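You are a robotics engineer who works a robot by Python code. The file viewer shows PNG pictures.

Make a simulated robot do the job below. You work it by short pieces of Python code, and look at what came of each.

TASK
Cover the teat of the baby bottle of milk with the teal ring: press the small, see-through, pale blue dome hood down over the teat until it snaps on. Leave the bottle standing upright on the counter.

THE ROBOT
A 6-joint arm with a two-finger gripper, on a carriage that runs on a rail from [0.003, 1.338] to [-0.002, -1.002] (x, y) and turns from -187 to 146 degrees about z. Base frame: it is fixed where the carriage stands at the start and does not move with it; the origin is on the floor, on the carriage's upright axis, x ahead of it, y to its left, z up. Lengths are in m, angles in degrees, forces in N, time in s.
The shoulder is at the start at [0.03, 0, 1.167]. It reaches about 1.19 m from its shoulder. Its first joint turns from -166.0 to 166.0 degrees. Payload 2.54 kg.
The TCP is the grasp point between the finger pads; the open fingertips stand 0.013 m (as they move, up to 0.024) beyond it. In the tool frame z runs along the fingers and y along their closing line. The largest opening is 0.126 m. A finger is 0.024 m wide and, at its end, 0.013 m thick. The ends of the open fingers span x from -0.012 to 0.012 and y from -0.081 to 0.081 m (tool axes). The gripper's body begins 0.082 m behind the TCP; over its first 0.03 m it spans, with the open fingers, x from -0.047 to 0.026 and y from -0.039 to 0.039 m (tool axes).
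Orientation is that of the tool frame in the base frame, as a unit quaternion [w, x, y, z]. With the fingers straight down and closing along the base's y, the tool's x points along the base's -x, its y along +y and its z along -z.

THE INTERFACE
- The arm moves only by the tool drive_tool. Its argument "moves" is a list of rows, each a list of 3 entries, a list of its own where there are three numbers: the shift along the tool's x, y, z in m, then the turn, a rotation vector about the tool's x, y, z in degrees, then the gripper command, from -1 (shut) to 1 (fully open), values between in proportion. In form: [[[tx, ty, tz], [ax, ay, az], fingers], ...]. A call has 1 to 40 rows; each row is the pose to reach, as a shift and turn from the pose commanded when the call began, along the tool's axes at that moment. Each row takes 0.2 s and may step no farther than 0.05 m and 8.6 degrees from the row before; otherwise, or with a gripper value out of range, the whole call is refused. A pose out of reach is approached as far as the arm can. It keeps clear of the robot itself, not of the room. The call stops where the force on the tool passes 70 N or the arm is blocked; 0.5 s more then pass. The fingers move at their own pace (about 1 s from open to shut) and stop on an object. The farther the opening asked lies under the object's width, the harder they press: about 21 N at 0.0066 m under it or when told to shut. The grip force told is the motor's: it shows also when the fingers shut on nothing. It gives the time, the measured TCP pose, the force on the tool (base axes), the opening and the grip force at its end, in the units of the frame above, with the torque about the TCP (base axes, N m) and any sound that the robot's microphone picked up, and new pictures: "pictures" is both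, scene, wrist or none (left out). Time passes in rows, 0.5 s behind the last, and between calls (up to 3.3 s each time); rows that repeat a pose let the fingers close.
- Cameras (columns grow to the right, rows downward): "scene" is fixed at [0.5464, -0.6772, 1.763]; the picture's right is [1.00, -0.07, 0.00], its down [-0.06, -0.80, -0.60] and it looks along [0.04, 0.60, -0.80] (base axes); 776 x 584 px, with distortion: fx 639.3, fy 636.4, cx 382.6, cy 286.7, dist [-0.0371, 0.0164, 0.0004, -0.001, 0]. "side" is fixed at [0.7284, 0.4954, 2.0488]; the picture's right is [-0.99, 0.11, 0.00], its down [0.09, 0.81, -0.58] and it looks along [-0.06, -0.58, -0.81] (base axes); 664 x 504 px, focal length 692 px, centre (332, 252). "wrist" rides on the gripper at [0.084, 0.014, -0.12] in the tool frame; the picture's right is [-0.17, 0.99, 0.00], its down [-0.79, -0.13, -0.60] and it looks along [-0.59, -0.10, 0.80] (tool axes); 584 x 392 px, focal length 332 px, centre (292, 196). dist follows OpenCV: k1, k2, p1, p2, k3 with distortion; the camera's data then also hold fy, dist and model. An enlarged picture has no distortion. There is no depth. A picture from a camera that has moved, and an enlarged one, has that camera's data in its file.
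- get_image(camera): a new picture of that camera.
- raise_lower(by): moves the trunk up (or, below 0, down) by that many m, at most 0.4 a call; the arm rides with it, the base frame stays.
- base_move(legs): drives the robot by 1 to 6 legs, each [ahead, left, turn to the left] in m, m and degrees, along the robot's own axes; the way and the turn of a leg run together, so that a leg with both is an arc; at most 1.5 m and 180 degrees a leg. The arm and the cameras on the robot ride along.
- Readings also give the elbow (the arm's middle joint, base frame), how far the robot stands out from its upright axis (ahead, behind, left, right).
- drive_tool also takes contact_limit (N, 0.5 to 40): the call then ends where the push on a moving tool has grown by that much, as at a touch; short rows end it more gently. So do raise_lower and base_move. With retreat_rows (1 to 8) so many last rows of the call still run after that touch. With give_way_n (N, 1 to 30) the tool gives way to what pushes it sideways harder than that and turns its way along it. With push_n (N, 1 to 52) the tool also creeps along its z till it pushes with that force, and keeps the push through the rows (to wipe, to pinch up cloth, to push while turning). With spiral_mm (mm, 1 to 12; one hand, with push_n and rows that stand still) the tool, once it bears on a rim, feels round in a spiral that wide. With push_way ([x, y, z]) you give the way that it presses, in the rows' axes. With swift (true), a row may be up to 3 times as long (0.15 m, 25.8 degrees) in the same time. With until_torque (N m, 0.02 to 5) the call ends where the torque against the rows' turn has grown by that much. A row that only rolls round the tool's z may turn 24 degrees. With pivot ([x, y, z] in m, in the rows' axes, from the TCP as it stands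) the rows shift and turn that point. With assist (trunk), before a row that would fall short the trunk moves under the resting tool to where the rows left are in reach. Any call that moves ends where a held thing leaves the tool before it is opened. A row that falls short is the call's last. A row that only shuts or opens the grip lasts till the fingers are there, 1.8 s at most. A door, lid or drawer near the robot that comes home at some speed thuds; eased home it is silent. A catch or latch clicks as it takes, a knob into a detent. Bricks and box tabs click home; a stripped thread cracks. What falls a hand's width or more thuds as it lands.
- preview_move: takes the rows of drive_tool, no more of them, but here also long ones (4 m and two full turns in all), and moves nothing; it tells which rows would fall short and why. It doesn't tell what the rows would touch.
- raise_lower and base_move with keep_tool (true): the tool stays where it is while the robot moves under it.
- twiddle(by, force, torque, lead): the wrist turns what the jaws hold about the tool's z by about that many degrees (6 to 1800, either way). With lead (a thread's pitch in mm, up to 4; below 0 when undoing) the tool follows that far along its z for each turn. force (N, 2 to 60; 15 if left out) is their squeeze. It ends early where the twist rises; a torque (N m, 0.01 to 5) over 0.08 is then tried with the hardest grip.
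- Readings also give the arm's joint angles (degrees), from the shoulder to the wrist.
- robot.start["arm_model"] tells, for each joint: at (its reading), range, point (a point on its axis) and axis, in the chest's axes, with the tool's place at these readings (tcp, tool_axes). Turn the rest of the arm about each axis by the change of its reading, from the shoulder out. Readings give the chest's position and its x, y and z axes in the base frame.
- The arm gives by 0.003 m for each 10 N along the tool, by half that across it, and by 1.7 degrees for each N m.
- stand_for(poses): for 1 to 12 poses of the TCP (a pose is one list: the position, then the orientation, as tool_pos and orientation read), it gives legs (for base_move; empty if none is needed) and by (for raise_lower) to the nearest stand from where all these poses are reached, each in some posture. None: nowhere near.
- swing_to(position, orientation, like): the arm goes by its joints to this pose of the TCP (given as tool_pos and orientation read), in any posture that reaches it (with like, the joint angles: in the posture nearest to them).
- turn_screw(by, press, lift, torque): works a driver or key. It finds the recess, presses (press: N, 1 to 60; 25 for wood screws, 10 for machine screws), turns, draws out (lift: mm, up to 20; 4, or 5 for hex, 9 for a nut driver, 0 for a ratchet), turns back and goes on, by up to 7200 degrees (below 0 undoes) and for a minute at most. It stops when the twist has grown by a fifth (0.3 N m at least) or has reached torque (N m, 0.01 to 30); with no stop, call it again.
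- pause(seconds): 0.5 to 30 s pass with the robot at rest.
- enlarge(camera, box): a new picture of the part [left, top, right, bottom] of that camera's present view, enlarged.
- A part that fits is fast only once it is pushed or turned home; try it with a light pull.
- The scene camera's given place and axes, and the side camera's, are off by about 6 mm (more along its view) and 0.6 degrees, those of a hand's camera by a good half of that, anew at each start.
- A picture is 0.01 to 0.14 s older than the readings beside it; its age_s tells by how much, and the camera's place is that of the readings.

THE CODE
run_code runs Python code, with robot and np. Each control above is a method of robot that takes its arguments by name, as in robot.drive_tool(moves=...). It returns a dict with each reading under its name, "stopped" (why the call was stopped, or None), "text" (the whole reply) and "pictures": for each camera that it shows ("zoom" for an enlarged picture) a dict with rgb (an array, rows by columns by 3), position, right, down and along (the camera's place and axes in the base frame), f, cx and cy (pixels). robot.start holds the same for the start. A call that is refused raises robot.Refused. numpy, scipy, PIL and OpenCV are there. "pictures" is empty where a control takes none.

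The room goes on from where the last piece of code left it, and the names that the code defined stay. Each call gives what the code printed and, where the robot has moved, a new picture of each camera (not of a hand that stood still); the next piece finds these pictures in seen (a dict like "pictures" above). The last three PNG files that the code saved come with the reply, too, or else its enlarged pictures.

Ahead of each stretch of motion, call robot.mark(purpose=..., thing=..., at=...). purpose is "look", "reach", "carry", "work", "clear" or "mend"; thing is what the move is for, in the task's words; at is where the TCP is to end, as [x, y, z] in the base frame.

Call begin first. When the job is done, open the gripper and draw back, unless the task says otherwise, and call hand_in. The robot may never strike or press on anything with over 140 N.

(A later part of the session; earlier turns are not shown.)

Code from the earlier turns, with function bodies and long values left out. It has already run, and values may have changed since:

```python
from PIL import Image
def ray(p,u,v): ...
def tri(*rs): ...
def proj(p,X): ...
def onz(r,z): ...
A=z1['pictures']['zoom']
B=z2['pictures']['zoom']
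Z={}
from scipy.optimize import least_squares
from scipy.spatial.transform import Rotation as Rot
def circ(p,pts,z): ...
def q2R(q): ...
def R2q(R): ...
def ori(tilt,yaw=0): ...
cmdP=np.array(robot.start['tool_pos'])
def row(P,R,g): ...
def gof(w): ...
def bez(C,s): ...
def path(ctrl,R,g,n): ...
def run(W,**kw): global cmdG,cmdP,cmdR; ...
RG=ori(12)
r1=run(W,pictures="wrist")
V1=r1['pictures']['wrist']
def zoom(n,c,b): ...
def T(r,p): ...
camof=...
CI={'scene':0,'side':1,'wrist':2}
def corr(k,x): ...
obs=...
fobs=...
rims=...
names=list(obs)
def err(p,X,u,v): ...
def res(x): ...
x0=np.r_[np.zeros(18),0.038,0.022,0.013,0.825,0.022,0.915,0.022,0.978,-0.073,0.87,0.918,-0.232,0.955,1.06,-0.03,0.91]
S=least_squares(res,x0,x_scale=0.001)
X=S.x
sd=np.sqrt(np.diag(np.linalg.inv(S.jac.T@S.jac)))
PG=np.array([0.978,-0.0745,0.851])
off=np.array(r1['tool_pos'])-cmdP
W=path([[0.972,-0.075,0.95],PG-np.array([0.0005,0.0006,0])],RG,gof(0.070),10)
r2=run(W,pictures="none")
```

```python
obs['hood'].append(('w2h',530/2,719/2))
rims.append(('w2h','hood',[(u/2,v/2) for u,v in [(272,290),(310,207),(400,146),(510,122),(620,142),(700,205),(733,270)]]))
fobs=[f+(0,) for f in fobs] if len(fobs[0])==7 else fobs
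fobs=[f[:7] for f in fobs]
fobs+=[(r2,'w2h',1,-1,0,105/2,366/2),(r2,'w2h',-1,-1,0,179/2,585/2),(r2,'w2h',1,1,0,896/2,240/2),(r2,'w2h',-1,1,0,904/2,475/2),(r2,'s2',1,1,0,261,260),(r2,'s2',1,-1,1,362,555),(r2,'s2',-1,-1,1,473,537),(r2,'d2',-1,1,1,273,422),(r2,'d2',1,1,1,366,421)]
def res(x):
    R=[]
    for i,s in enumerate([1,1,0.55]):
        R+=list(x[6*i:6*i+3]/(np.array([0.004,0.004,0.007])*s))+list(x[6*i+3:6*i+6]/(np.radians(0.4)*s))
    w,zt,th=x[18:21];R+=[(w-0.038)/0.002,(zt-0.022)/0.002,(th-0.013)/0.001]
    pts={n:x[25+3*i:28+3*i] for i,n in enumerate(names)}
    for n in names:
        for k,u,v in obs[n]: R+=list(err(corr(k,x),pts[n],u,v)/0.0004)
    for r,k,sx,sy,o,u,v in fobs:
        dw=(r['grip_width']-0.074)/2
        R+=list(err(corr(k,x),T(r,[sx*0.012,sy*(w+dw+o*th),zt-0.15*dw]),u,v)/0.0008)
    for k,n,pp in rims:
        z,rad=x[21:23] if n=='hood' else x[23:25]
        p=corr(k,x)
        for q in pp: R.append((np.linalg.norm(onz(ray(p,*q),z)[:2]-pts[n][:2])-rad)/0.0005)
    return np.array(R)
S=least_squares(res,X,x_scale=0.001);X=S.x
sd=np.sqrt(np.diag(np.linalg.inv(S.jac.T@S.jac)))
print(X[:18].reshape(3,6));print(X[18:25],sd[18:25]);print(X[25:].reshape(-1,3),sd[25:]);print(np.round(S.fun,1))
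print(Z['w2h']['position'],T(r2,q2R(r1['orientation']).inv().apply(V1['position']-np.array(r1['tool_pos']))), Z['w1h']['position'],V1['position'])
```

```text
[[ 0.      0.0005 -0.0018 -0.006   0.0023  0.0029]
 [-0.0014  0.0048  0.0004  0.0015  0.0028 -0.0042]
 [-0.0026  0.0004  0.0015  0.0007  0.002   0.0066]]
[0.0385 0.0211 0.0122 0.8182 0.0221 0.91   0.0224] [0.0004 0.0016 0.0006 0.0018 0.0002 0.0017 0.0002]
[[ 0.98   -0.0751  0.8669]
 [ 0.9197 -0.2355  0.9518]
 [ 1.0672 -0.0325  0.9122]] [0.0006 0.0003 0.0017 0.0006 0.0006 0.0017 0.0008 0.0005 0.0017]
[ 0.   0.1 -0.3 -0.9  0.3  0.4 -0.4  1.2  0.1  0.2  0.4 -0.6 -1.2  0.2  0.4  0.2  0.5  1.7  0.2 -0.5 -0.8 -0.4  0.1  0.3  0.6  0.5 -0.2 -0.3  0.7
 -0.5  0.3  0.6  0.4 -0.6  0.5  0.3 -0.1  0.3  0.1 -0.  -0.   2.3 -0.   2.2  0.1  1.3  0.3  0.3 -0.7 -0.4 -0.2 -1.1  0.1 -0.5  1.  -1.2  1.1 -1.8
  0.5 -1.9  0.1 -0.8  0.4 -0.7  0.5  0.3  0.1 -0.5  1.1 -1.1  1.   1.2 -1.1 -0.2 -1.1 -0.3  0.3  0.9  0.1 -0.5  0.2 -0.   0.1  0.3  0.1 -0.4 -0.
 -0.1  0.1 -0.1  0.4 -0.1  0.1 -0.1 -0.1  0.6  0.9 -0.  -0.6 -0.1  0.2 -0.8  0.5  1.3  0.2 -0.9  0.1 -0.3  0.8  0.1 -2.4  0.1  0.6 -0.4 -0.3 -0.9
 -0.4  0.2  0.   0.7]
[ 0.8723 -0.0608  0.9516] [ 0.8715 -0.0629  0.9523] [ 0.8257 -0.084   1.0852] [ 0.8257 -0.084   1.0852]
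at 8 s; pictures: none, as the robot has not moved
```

```python
robot.mark(purpose="reach",thing="pale blue dome hood",at=list(cmdP))
W=[(cmdP,RG,g) for g in [gof(0.057),gof(0.046),gof(0.038),-1,-1]]
r3=run(W,pictures="none")
zoom('w3h','wrist',[200,80,420,228]);camof['w3h']='wrist'
zoom('s3','scene',[555,262,655,337]);camof['s3']='scene'
print(Z['w3h']['position'])
Image.fromarray(Z['w3h']['rgb']).resize((1168,784),Image.BICUBIC).save('a.png');Image.fromarray(Z['s3']['rgb']).save('b.png')
```

```text
time: 9.9
tool_pos: [0.9766, -0.0757, 0.8526]
orientation: [0.105, 0.001, 0.995, -0.001]
contact_force: [1.2, 0.2, 0.6]
mean force: [0.09, 0.05, 0.09]
ft_torque: [-0.02, 0.04, -0.01]
grip_width: 0.0451
grasp_force: 19.6
joint angles: [4.7, 76.5, 0.0, 117.2, 0.9, 78.2, -4.7]
elbow: [0.4644, -0.0364, 1.2694]
joints allow a turn about the tool's z of: [170.0, -160.0]
trunk travel left (down, up): [-0.388, 0.102]
robot x, y, heading: [0.0028, -0.0004, 0.2]
stands out: [1.004, 0.238, 1.568, 1.233]
chest position: [-0.0008, -0.0005, 1.1675]
chest axes: [[1.0, 0.0, 0.0], [0.0, 1.0, 0.0], [0.0, 0.0, 1.0]]
[ 0.8722 -0.0608  0.9517]
at 10 s; pictures: scene, wrist, side, a.png, b.png
```

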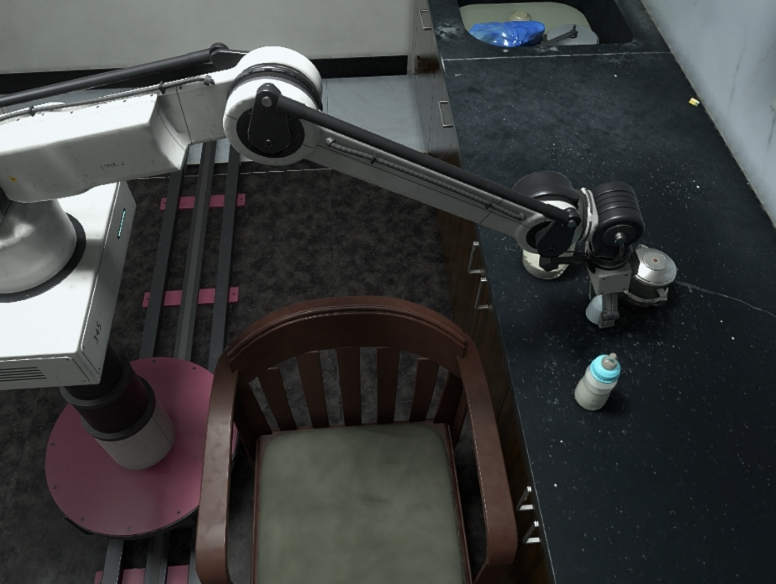

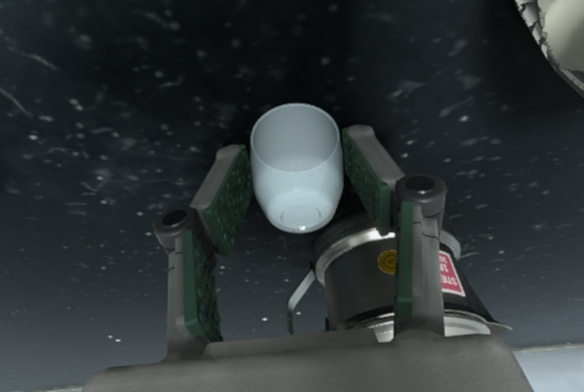

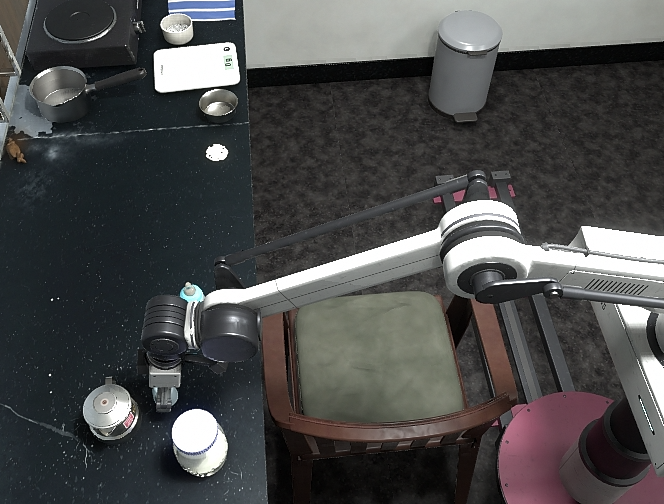

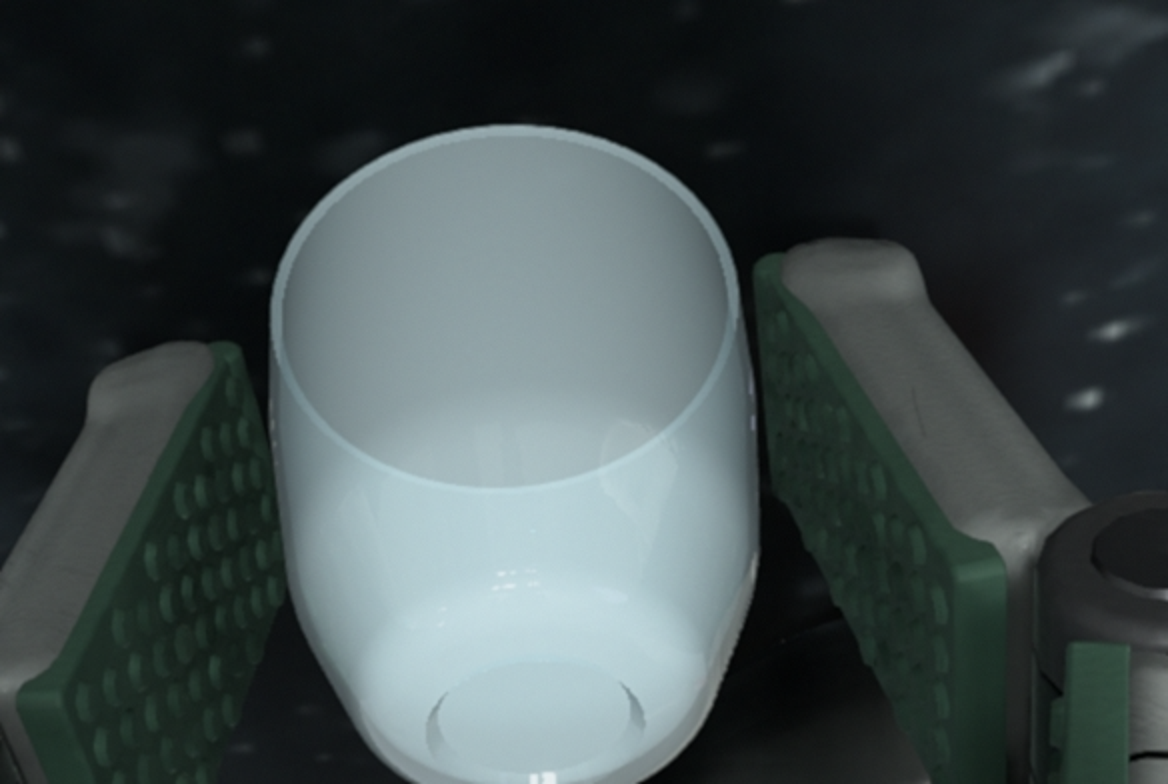

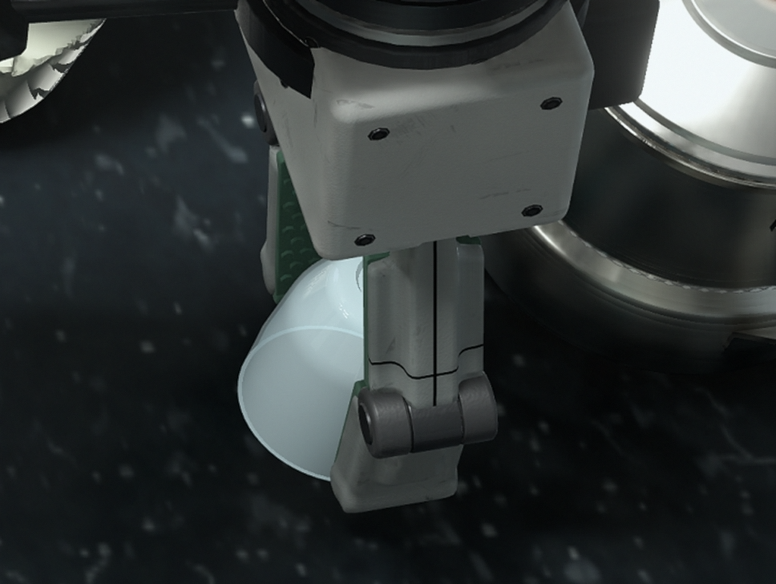

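```python
PGc=cmdP.copy()
PH=np.array([0.9172,-0.2358,0.998])
robot.mark(purpose="carry",thing="pale blue dome hood",at=[0.9172,-0.2358,0.944])
W=path([[0.9775,-0.075,1.01],[0.92,-0.228,1.065],PH],RG,-1,14)
r4=run(W,pictures="none")
zoom('w4h','wrist',[200,80,420,228]);camof['w4h']='wrist'
zoom('w4b','wrist',[180,0,400,148]);camof['w4b']='wrist'
zoom('s4','scene',[555,315,665,398]);camof['s4']='scene'
zoom('d4','side',[135,245,245,328]);camof['d4']='side'
print(Z['w4h']['position']-cmdP,Z['w3h']['position']-PGc)
Image.fromarray(np.vstack([Z['w4b']['rgb'],Z['w4h']['rgb']])).resize((1168,1568),Image.BICUBIC).save('a.png');Image.fromarray(Z['s4']['rgb']).save('b.png');Image.fromarray(Z['d4']['rgb']).save('c.png')
```

```text
time: 13.2
tool_pos: [0.9179, -0.2347, 0.9987]
orientation: [0.105, 0.001, 0.995, -0.001]
contact_force: [-0.1, -0.8, 0.5]
ft_torque: [-0.02, -0.03, 0.02]
grip_width: 0.0451
grasp_force: 20.2
joint angles: [15.6, 60.7, 0.0, 112.4, 3.2, 78.5, -15.8]
elbow: [0.4051, -0.1037, 1.3844]
joints allow a turn about the tool's z of: [180.0, -150.0]
trunk travel left (down, up): [-0.388, 0.102]
robot x, y, heading: [0.0028, -0.0004, 0.2]
stands out: [0.945, 0.238, 1.568, 1.233]
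chest position: [-0.0008, -0.0005, 1.1675]
chest axes: [[1.0, 0.0, 0.0], [0.0, 1.0, 0.0], [0.0, 0.0, 1.0]]
[-0.1038  0.0164  0.1003] [-0.1053  0.0143  0.1007]
at 13 s; pictures: scene, wrist, side, a.png, b.png, c.png
```

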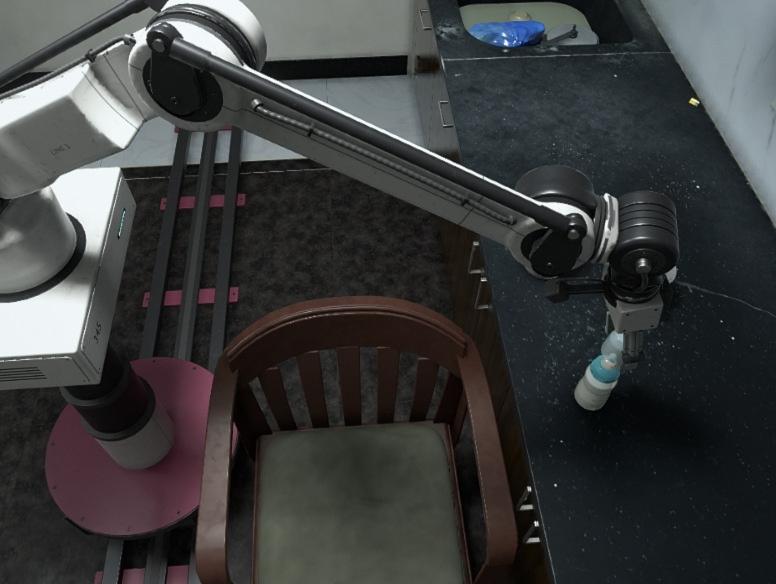

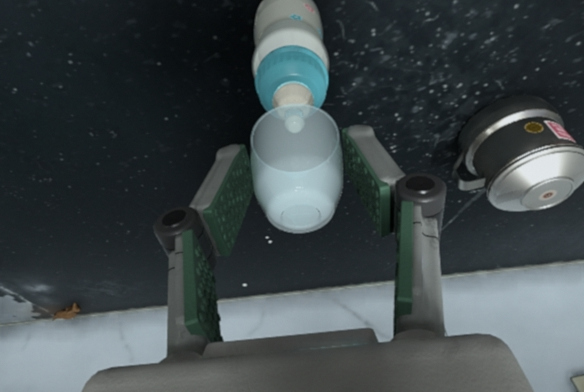

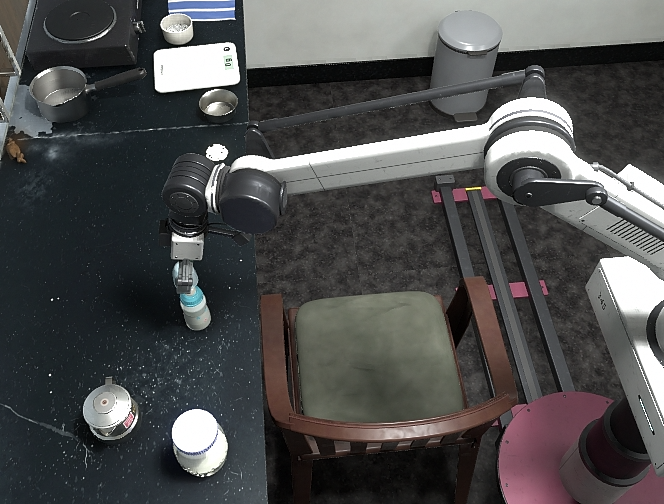

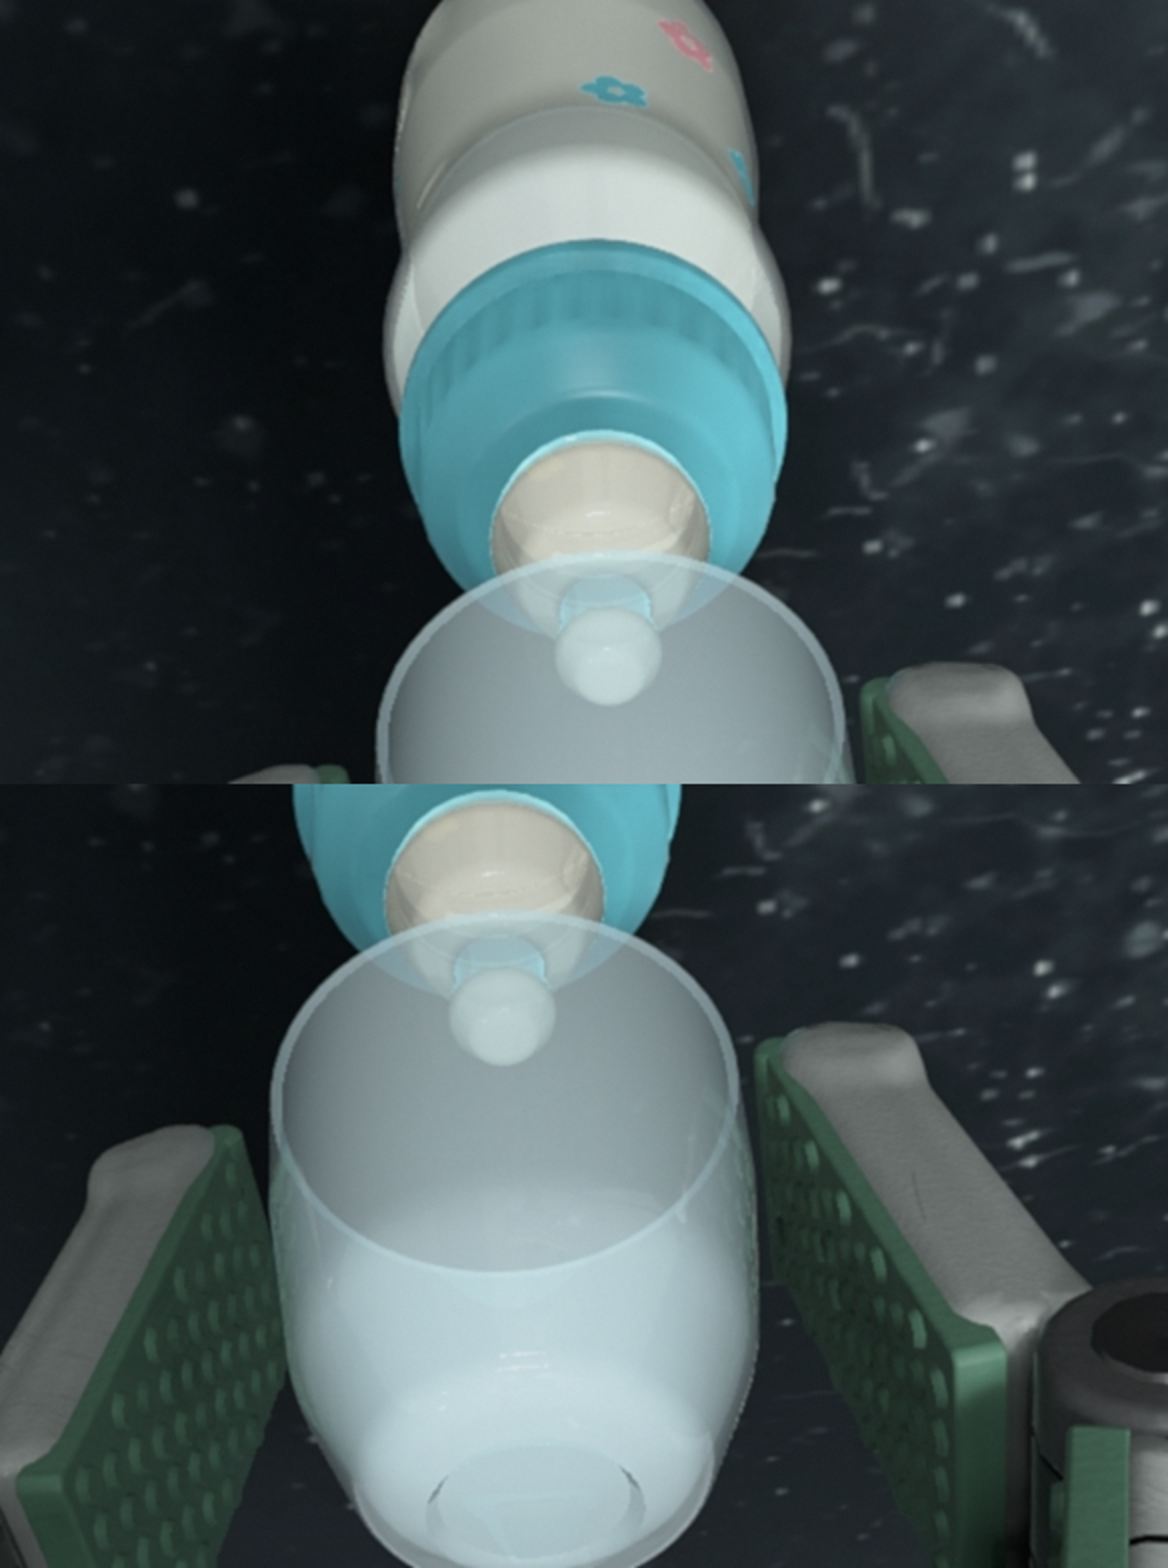

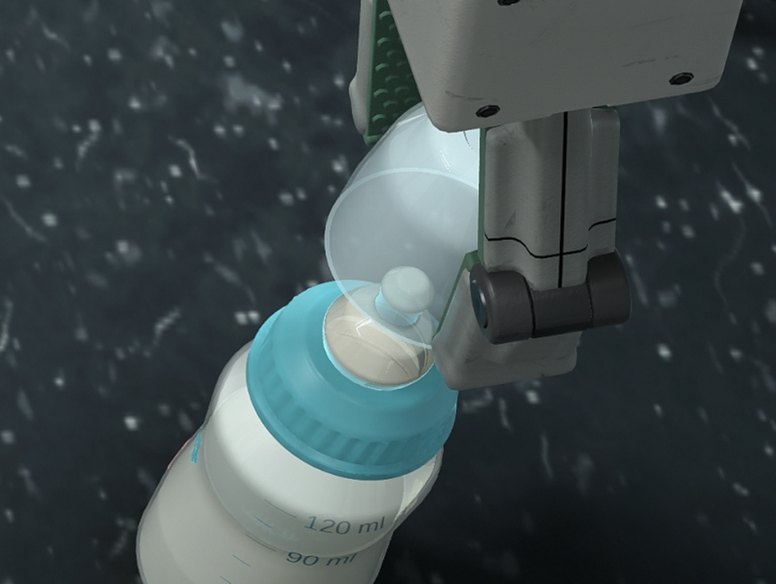

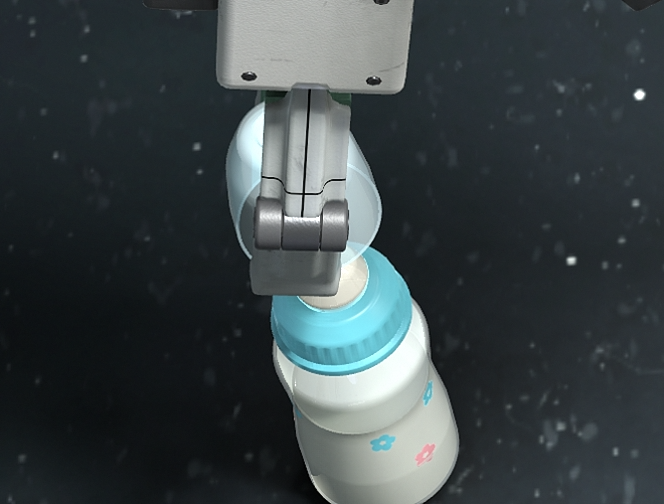

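```python
def fitc(views,x0):
    def f(x):
        return np.array([np.linalg.norm(onz(ray(corr(k,X),*q),x[2])[:2]-x[:2])-x[3] for k,pp in views for q in pp])
    s=least_squares(f,x0,x_scale=0.001);return s.x,np.round(s.fun*1000,1)
h=[('w4h',[(u/2,(v-784)/2) for u,v in [(270,1095),(300,1010),(390,937),(510,912),(620,931),(700,992),(739,1085),(690,1203),(600,1259),(490,1275),(380,1249),(300,1182)]]),
   ('s4',[(325,240),(340,196),(400,168),(460,180),(337,282),(380,327),(425,346)]),
   ('d4',[(382,212),(373,243),(350,262),(370,176)])]
b=[('w4b',[(u/2,v/2) for u,v in [(398,430),(420,345),(490,270),(595,238),(700,268),(765,338),(788,420)]]),
   ('s4',[(246,370),(258,412),(300,457),(370,479),(420,467),(450,437)]),
   ('d4',[(271,317),(285,353),(338,376),(385,362),(412,315)])]
print('hood rim',fitc(h,[0.92,-0.235,0.965,0.022]))
print('ring',fitc(b,[0.92,-0.235,0.91,0.022]))
print('teat',tri(ray(corr('w4b',X),608/2,655/2),ray(corr('s4',X),407,291),ray(corr('db',X),274,85)))
import cv2
def overlay(k,circles,scale=2):
    im=cv2.resize(Z[k]['rgb'],None,fx=scale,fy=scale,interpolation=cv2.INTER_CUBIC)
    for (x,y,z,r),c in circles:
        for t in np.linspace(0,2*np.pi,60):
            u=proj(corr(k,X),[x+r*np.cos(t),y+r*np.sin(t),z])*scale
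            cv2.circle(im,tuple(int(round(a)) for a in u),1,c,-1)
    return im
H4=fitc(h,[0.92,-0.235,0.965,0.022])[0];B4=fitc(b,[0.92,-0.235,0.91,0.022])[0]
cs=[(H4,(255,0,0)),(B4,(255,255,0)),(np.r_[H4[:2],H4[2]+0.0487,0.0082],(255,0,0))]
Image.fromarray(np.vstack([overlay('w4b',cs),overlay('w4h',cs)])).save('a.png');Image.fromarray(overlay('s4',cs)).save('b.png');Image.fromarray(overlay('d4',cs)).save('c.png')
```

```text
hood rim (array([ 0.9214, -0.2344,  0.9652,  0.0221]), array([-0.9, -0.9, -0.6, -0.3,  0.5,  0.8,  1.6,  1.7,  1.1,  0. , -0.8, -1.2, -0.3, -0.8, -1.2, -1.8,  0.2,  0.7,  0.9,  0.6,  0. , -1.6,  2.3]))
ring (array([ 0.9201, -0.2339,  0.9097,  0.0226]), array([-1.5, -1.5, -0.8,  0.3,  0.8,  1. ,  1.5, -0.3,  0.2,  1. ,  1.2,  1. ,  0.7, -0. , -1.9, -1.4, -0.2, -0.2]))
teat (array([ 0.9201, -0.2345,  0.952 ]), [np.float64(0.0018172804325710735), np.float64(0.0011344559390550023), np.float64(0.0009895963412083922)])
at 13 s; pictures: a.png, b.png, c.png
```

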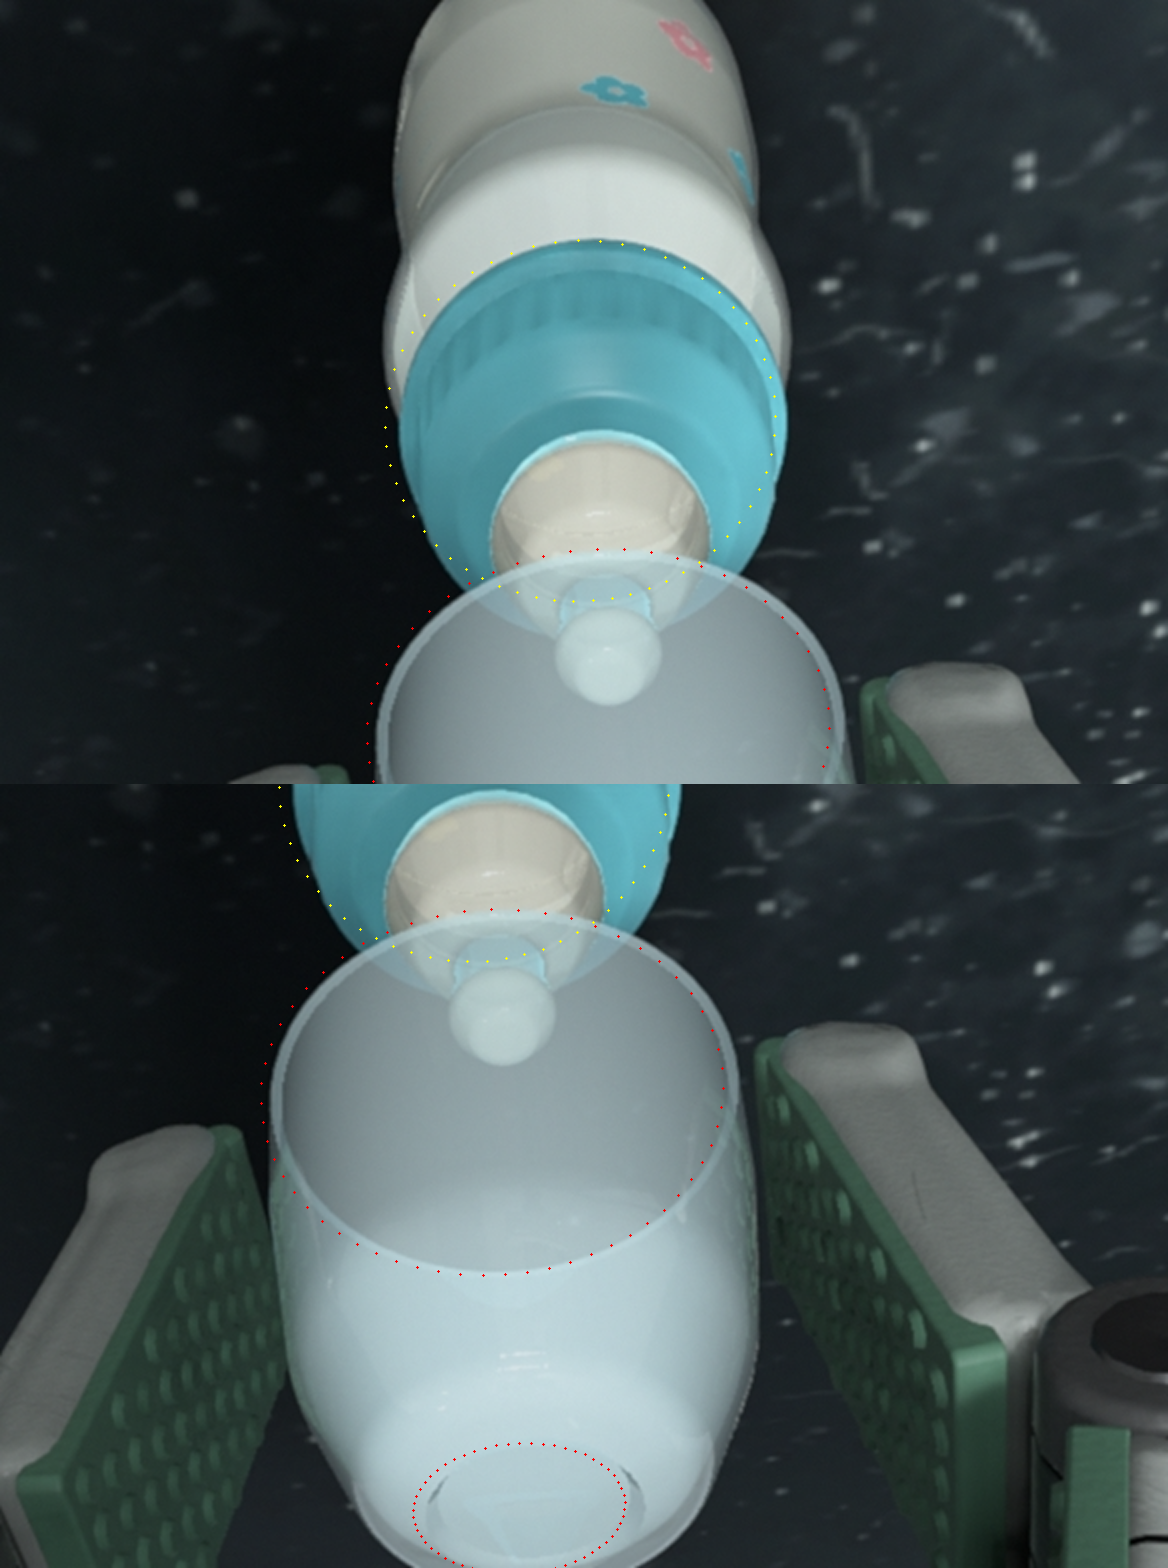

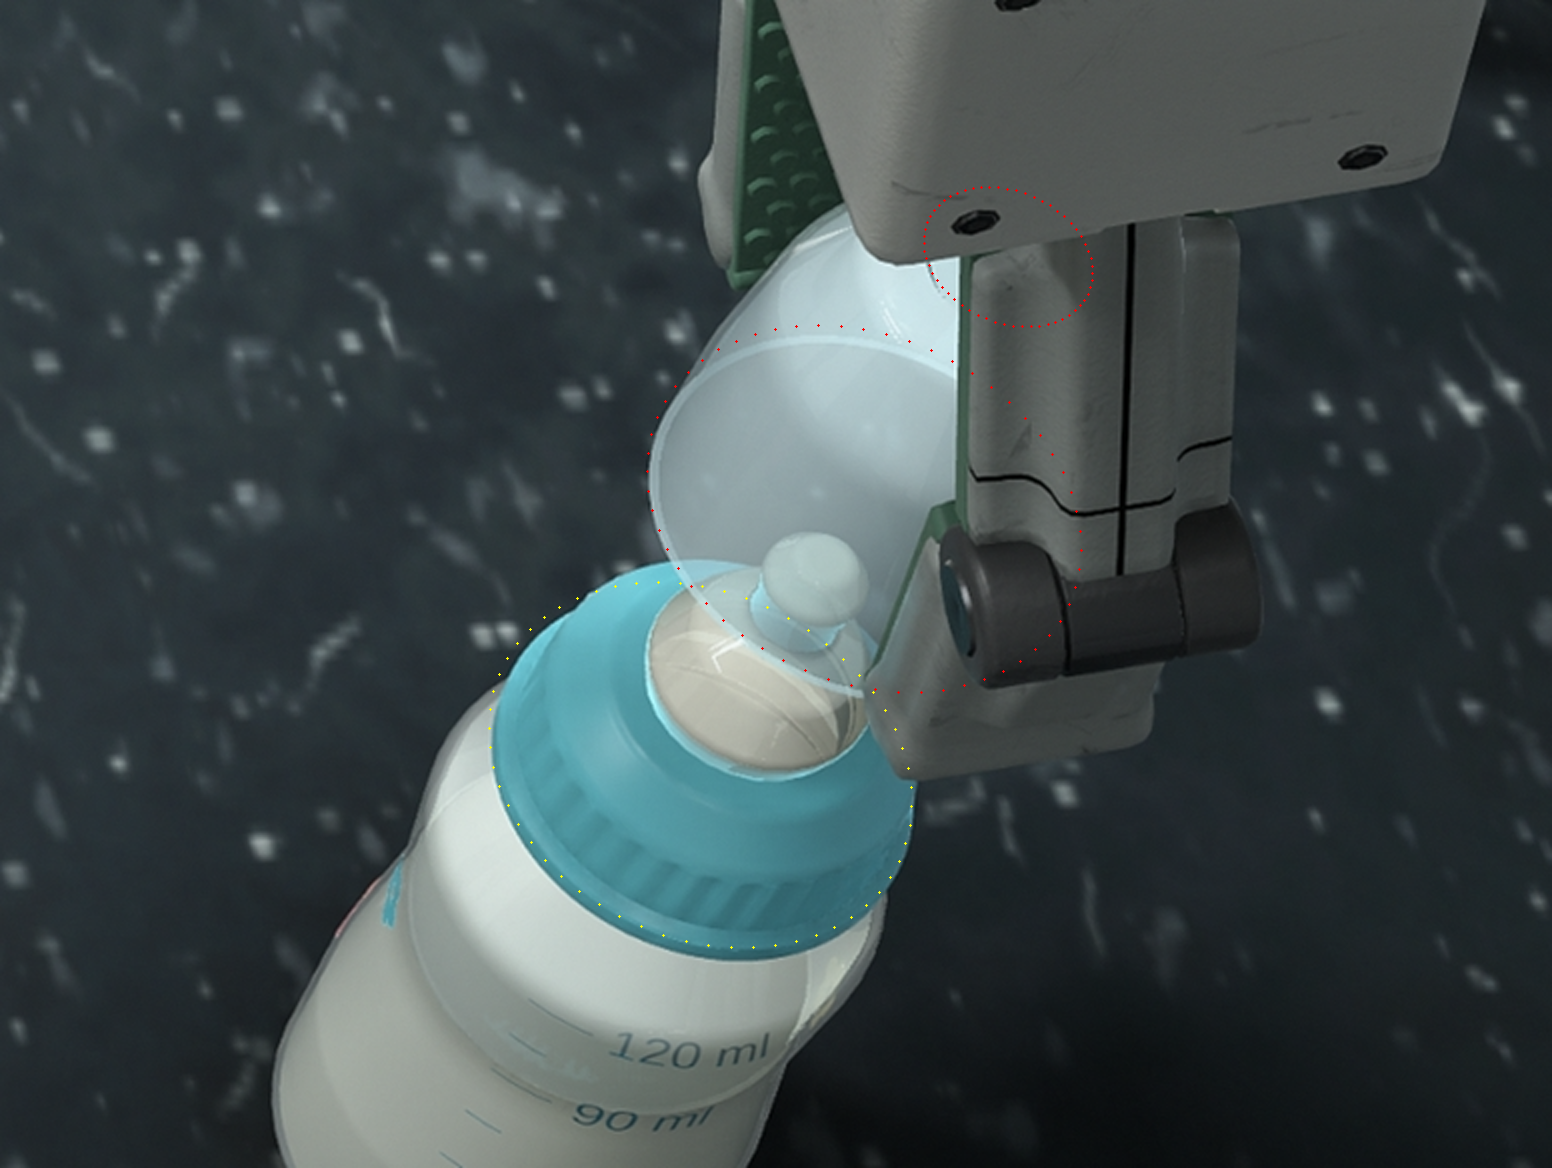

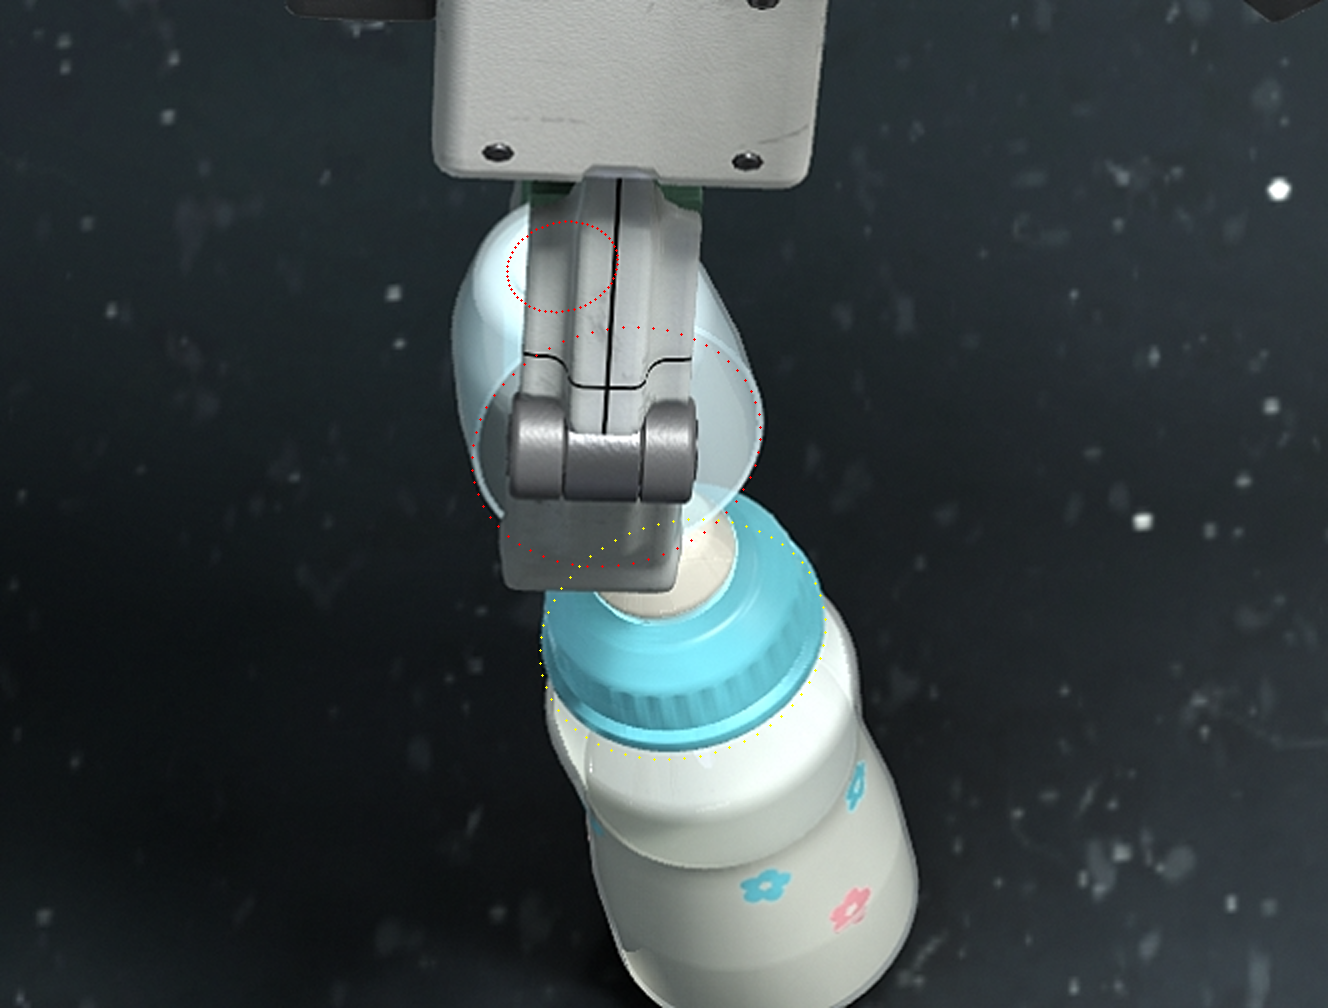

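```python
print('fixed only',fitc(h[1:],H4)[0],fitc(b[1:],B4)[0])
robot.mark(purpose="carry",thing="pale blue dome hood",at=[0.9163,-0.2355,0.957])
W=path([[0.9163,-0.2355,0.957]],RG,-1,7)
r5=run(W,pictures="none",contact_limit=4)
zoom('w5','wrist',[190,65,410,213]);camof['w5']='wrist'
zoom('s5','scene',[555,330,665,413]);camof['s5']='scene'
zoom('d5','side',[140,255,250,338]);camof['d5']='side'
print(Z['w5']['position']-cmdP)
Image.fromarray(overlay('w5',[])).save('a.png');Image.fromarray(overlay('s5',[])).save('b.png');Image.fromarray(overlay('d5',[])).save('c.png')
```

```text
fixed only [ 0.9202 -0.236   0.9663  0.0217] [ 0.9199 -0.2352  0.9095  0.0224]
time: 15.5
tool_pos: [0.9166, -0.235, 0.9574]
orientation: [0.105, 0.001, 0.995, -0.001]
contact_force: [0.5, 0.1, 0.8]
ft_torque: [-0.02, -0.01, 0.0]
grip_width: 0.0451
grasp_force: 19.2
joint angles: [15.6, 63.2, 0.0, 116.0, 3.2, 78.5, -15.8]
elbow: [0.415, -0.1088, 1.368]
joints allow a turn about the tool's z of: [180.0, -150.0]
trunk travel left (down, up): [-0.388, 0.102]
robot x, y, heading: [0.0028, -0.0004, 0.2]
stands out: [0.943, 0.238, 1.568, 1.233]
chest position: [-0.0008, -0.0005, 1.1675]
chest axes: [[1.0, 0.0, 0.0], [0.0, 1.0, 0.0], [0.0, 0.0, 1.0]]
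[-0.1054  0.014   0.1005]
at 15 s; pictures: scene, wrist, side, a.png, b.png, c.png
```

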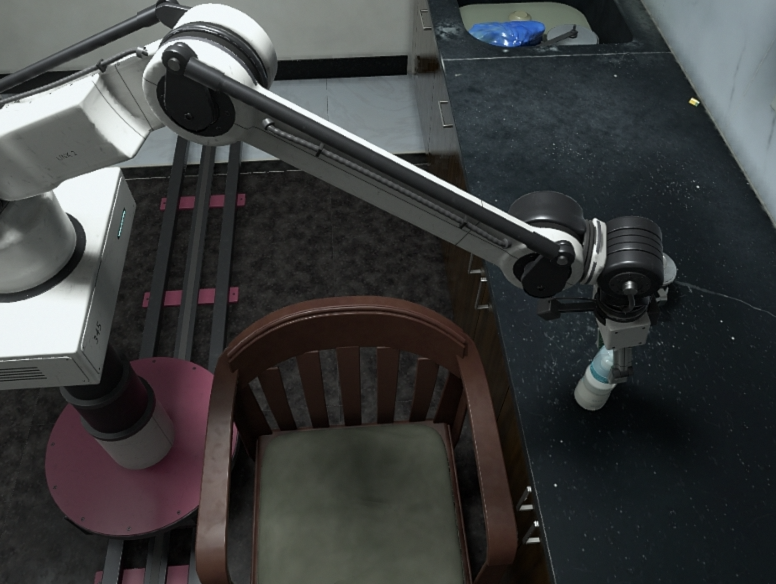

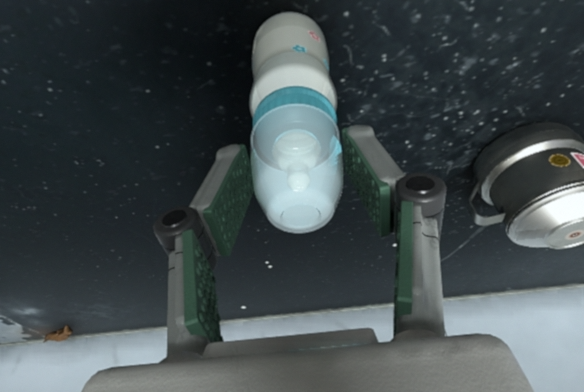

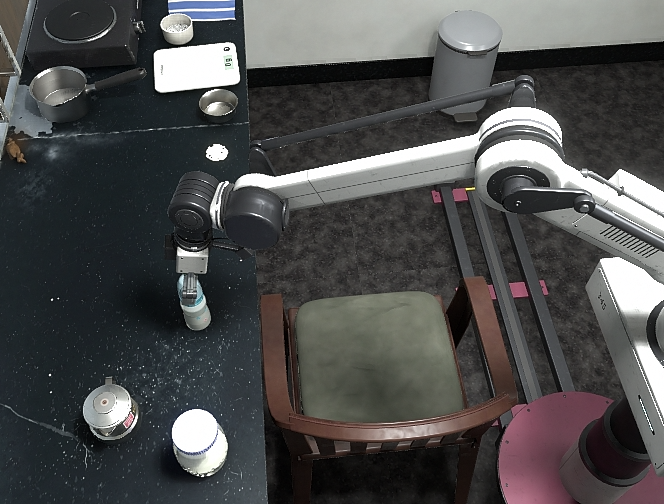

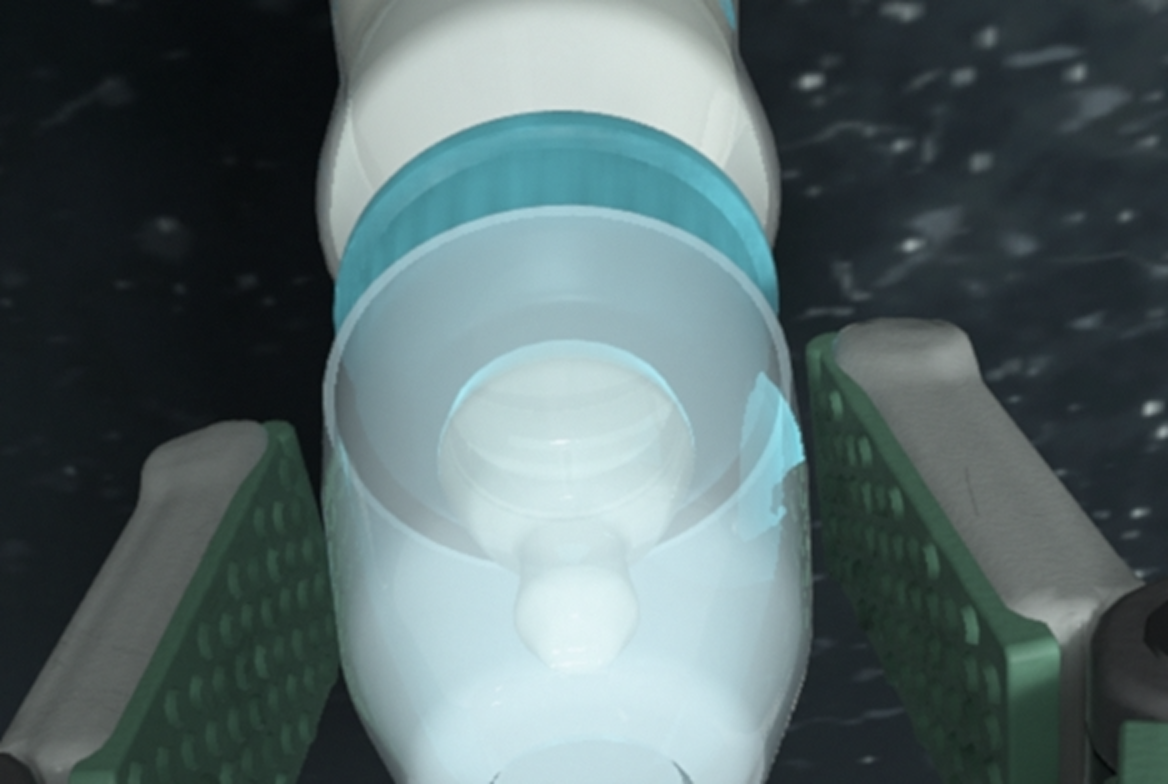

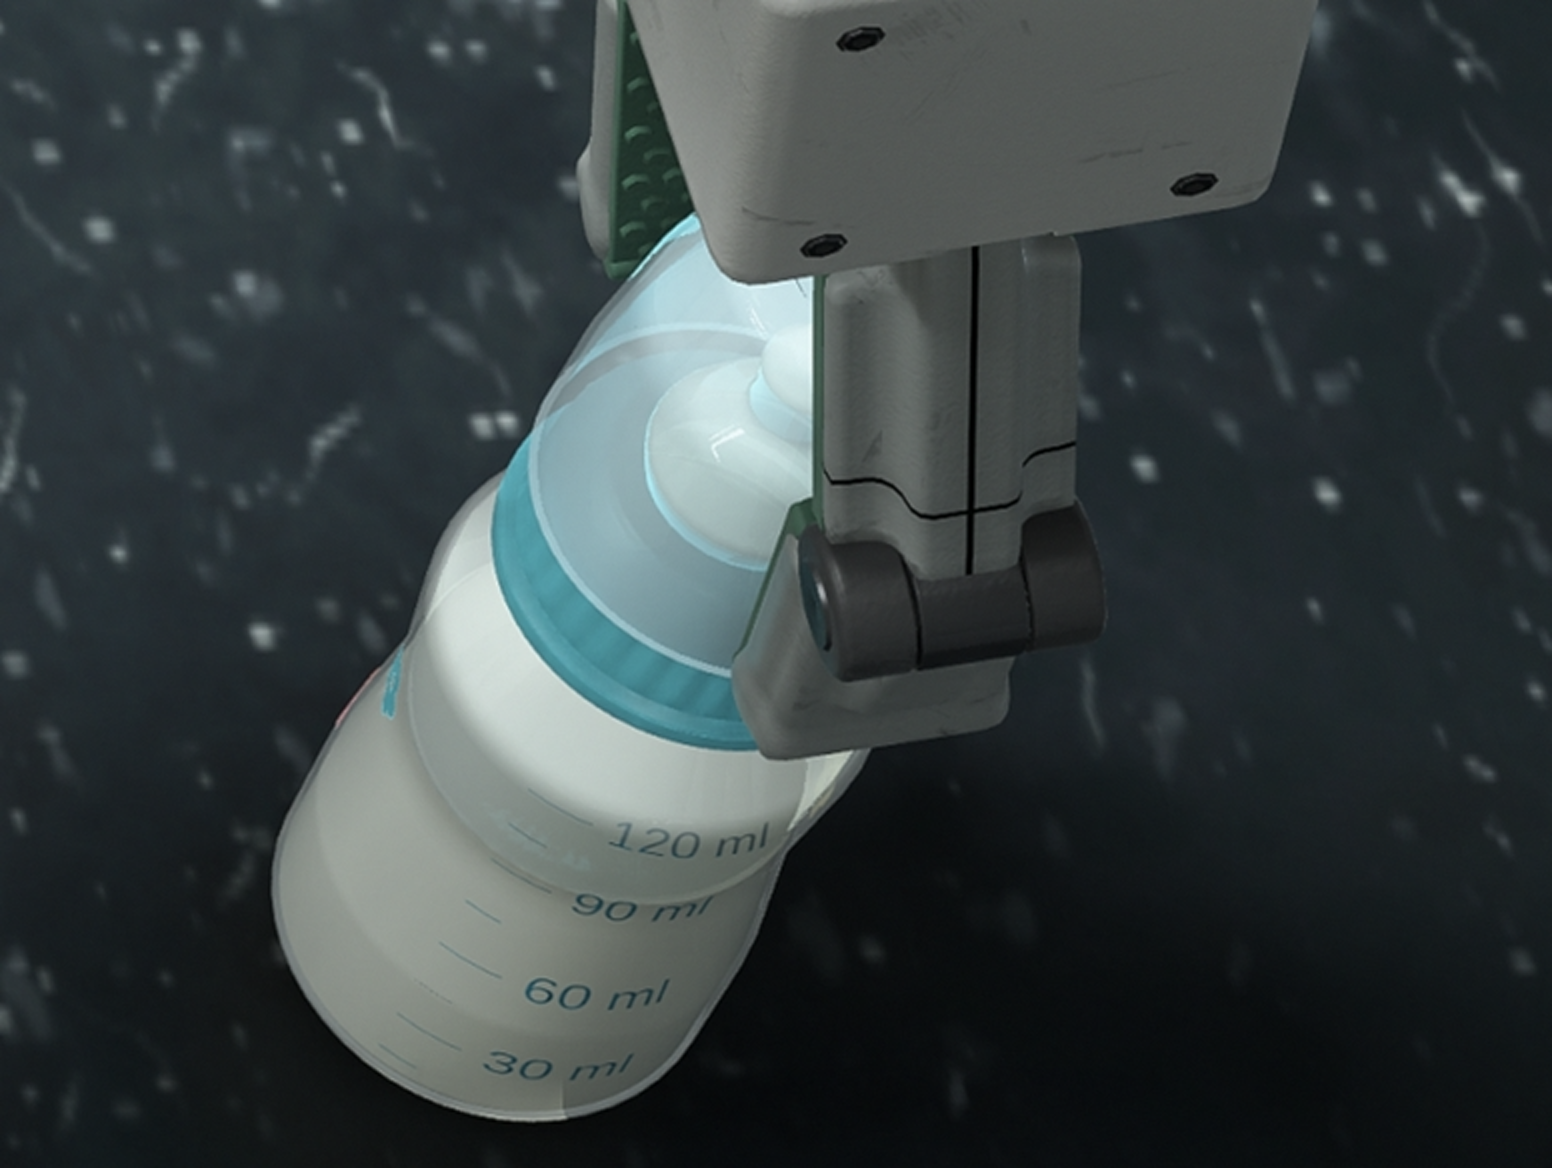

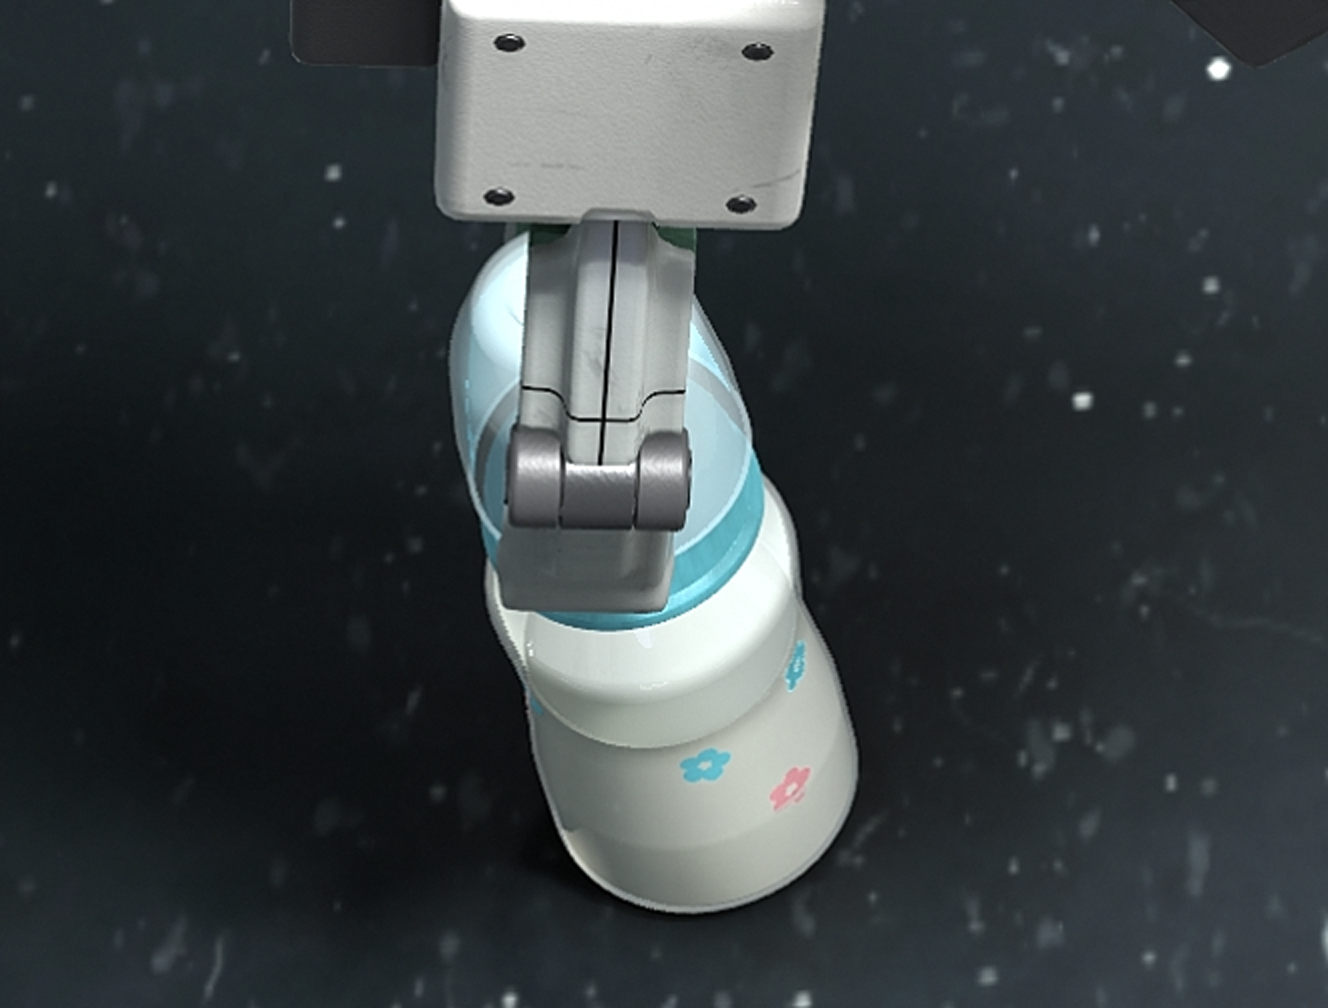

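```python
hf=lambda L:[(u/2,v/2) for u,v in L]
h=[('w5',hf([(323,390),(353,304),(443,231),(563,205),(673,225),(753,286),(792,380)])),
   ('s5',hf([(527,465),(560,372),(680,322),(552,550),(635,638),(725,678)])),
   ('d5',hf([(752,440),(736,502),(690,545),(470,480),(490,535)]))]
b=[('w5',hf([(334,305),(362,218),(450,140),(565,110),(670,135),(745,205),(778,300)])),
   ('s5',hf([(491,532),(516,614),(600,704),(735,750)])),
   ('d5',hf([(764,505),(740,572),(680,617),(610,630),(540,614),(482,530)]))]
H5,e=fitc(h,H4);print(H5,e);B5,e=fitc(b,B4);print(B5,e)
print(fitc(h[1:],H4)[0],fitc(b[1:],B4)[0]);print(fitc(h[:2],H4)[0],fitc(b[:2],B4)[0]);print(fitc(h[::2],H4)[0],fitc(b[::2],B4)[0])
```

```text
[ 0.9195 -0.2358  0.9246  0.0224] [ 0.   0.3  0.4  0.4  0.4  0.   0.1 -0.1  0.2 -0.1 -0.3 -0.3 -0.1 -0.2 -0.1 -0.7 -0.2  0.3]
[ 0.9198 -0.2353  0.9094  0.0224] [ 0.1 -0.1  0.1  0.6  0.4 -0.3  0.2 -0.2 -0.5 -0.3  0.2 -0.3  0.2  0.1 -0.3 -0.2  0.2]
[ 0.9196 -0.2359  0.9249  0.0223] [ 0.9199 -0.2353  0.9094  0.0224]
[ 0.9194 -0.2357  0.9245  0.0223] [ 0.92   -0.2352  0.909   0.0225]
[ 0.9196 -0.236   0.9244  0.0224] [ 0.9197 -0.2353  0.9093  0.0225]
at 15 s; pictures: none, as the robot has not moved
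```

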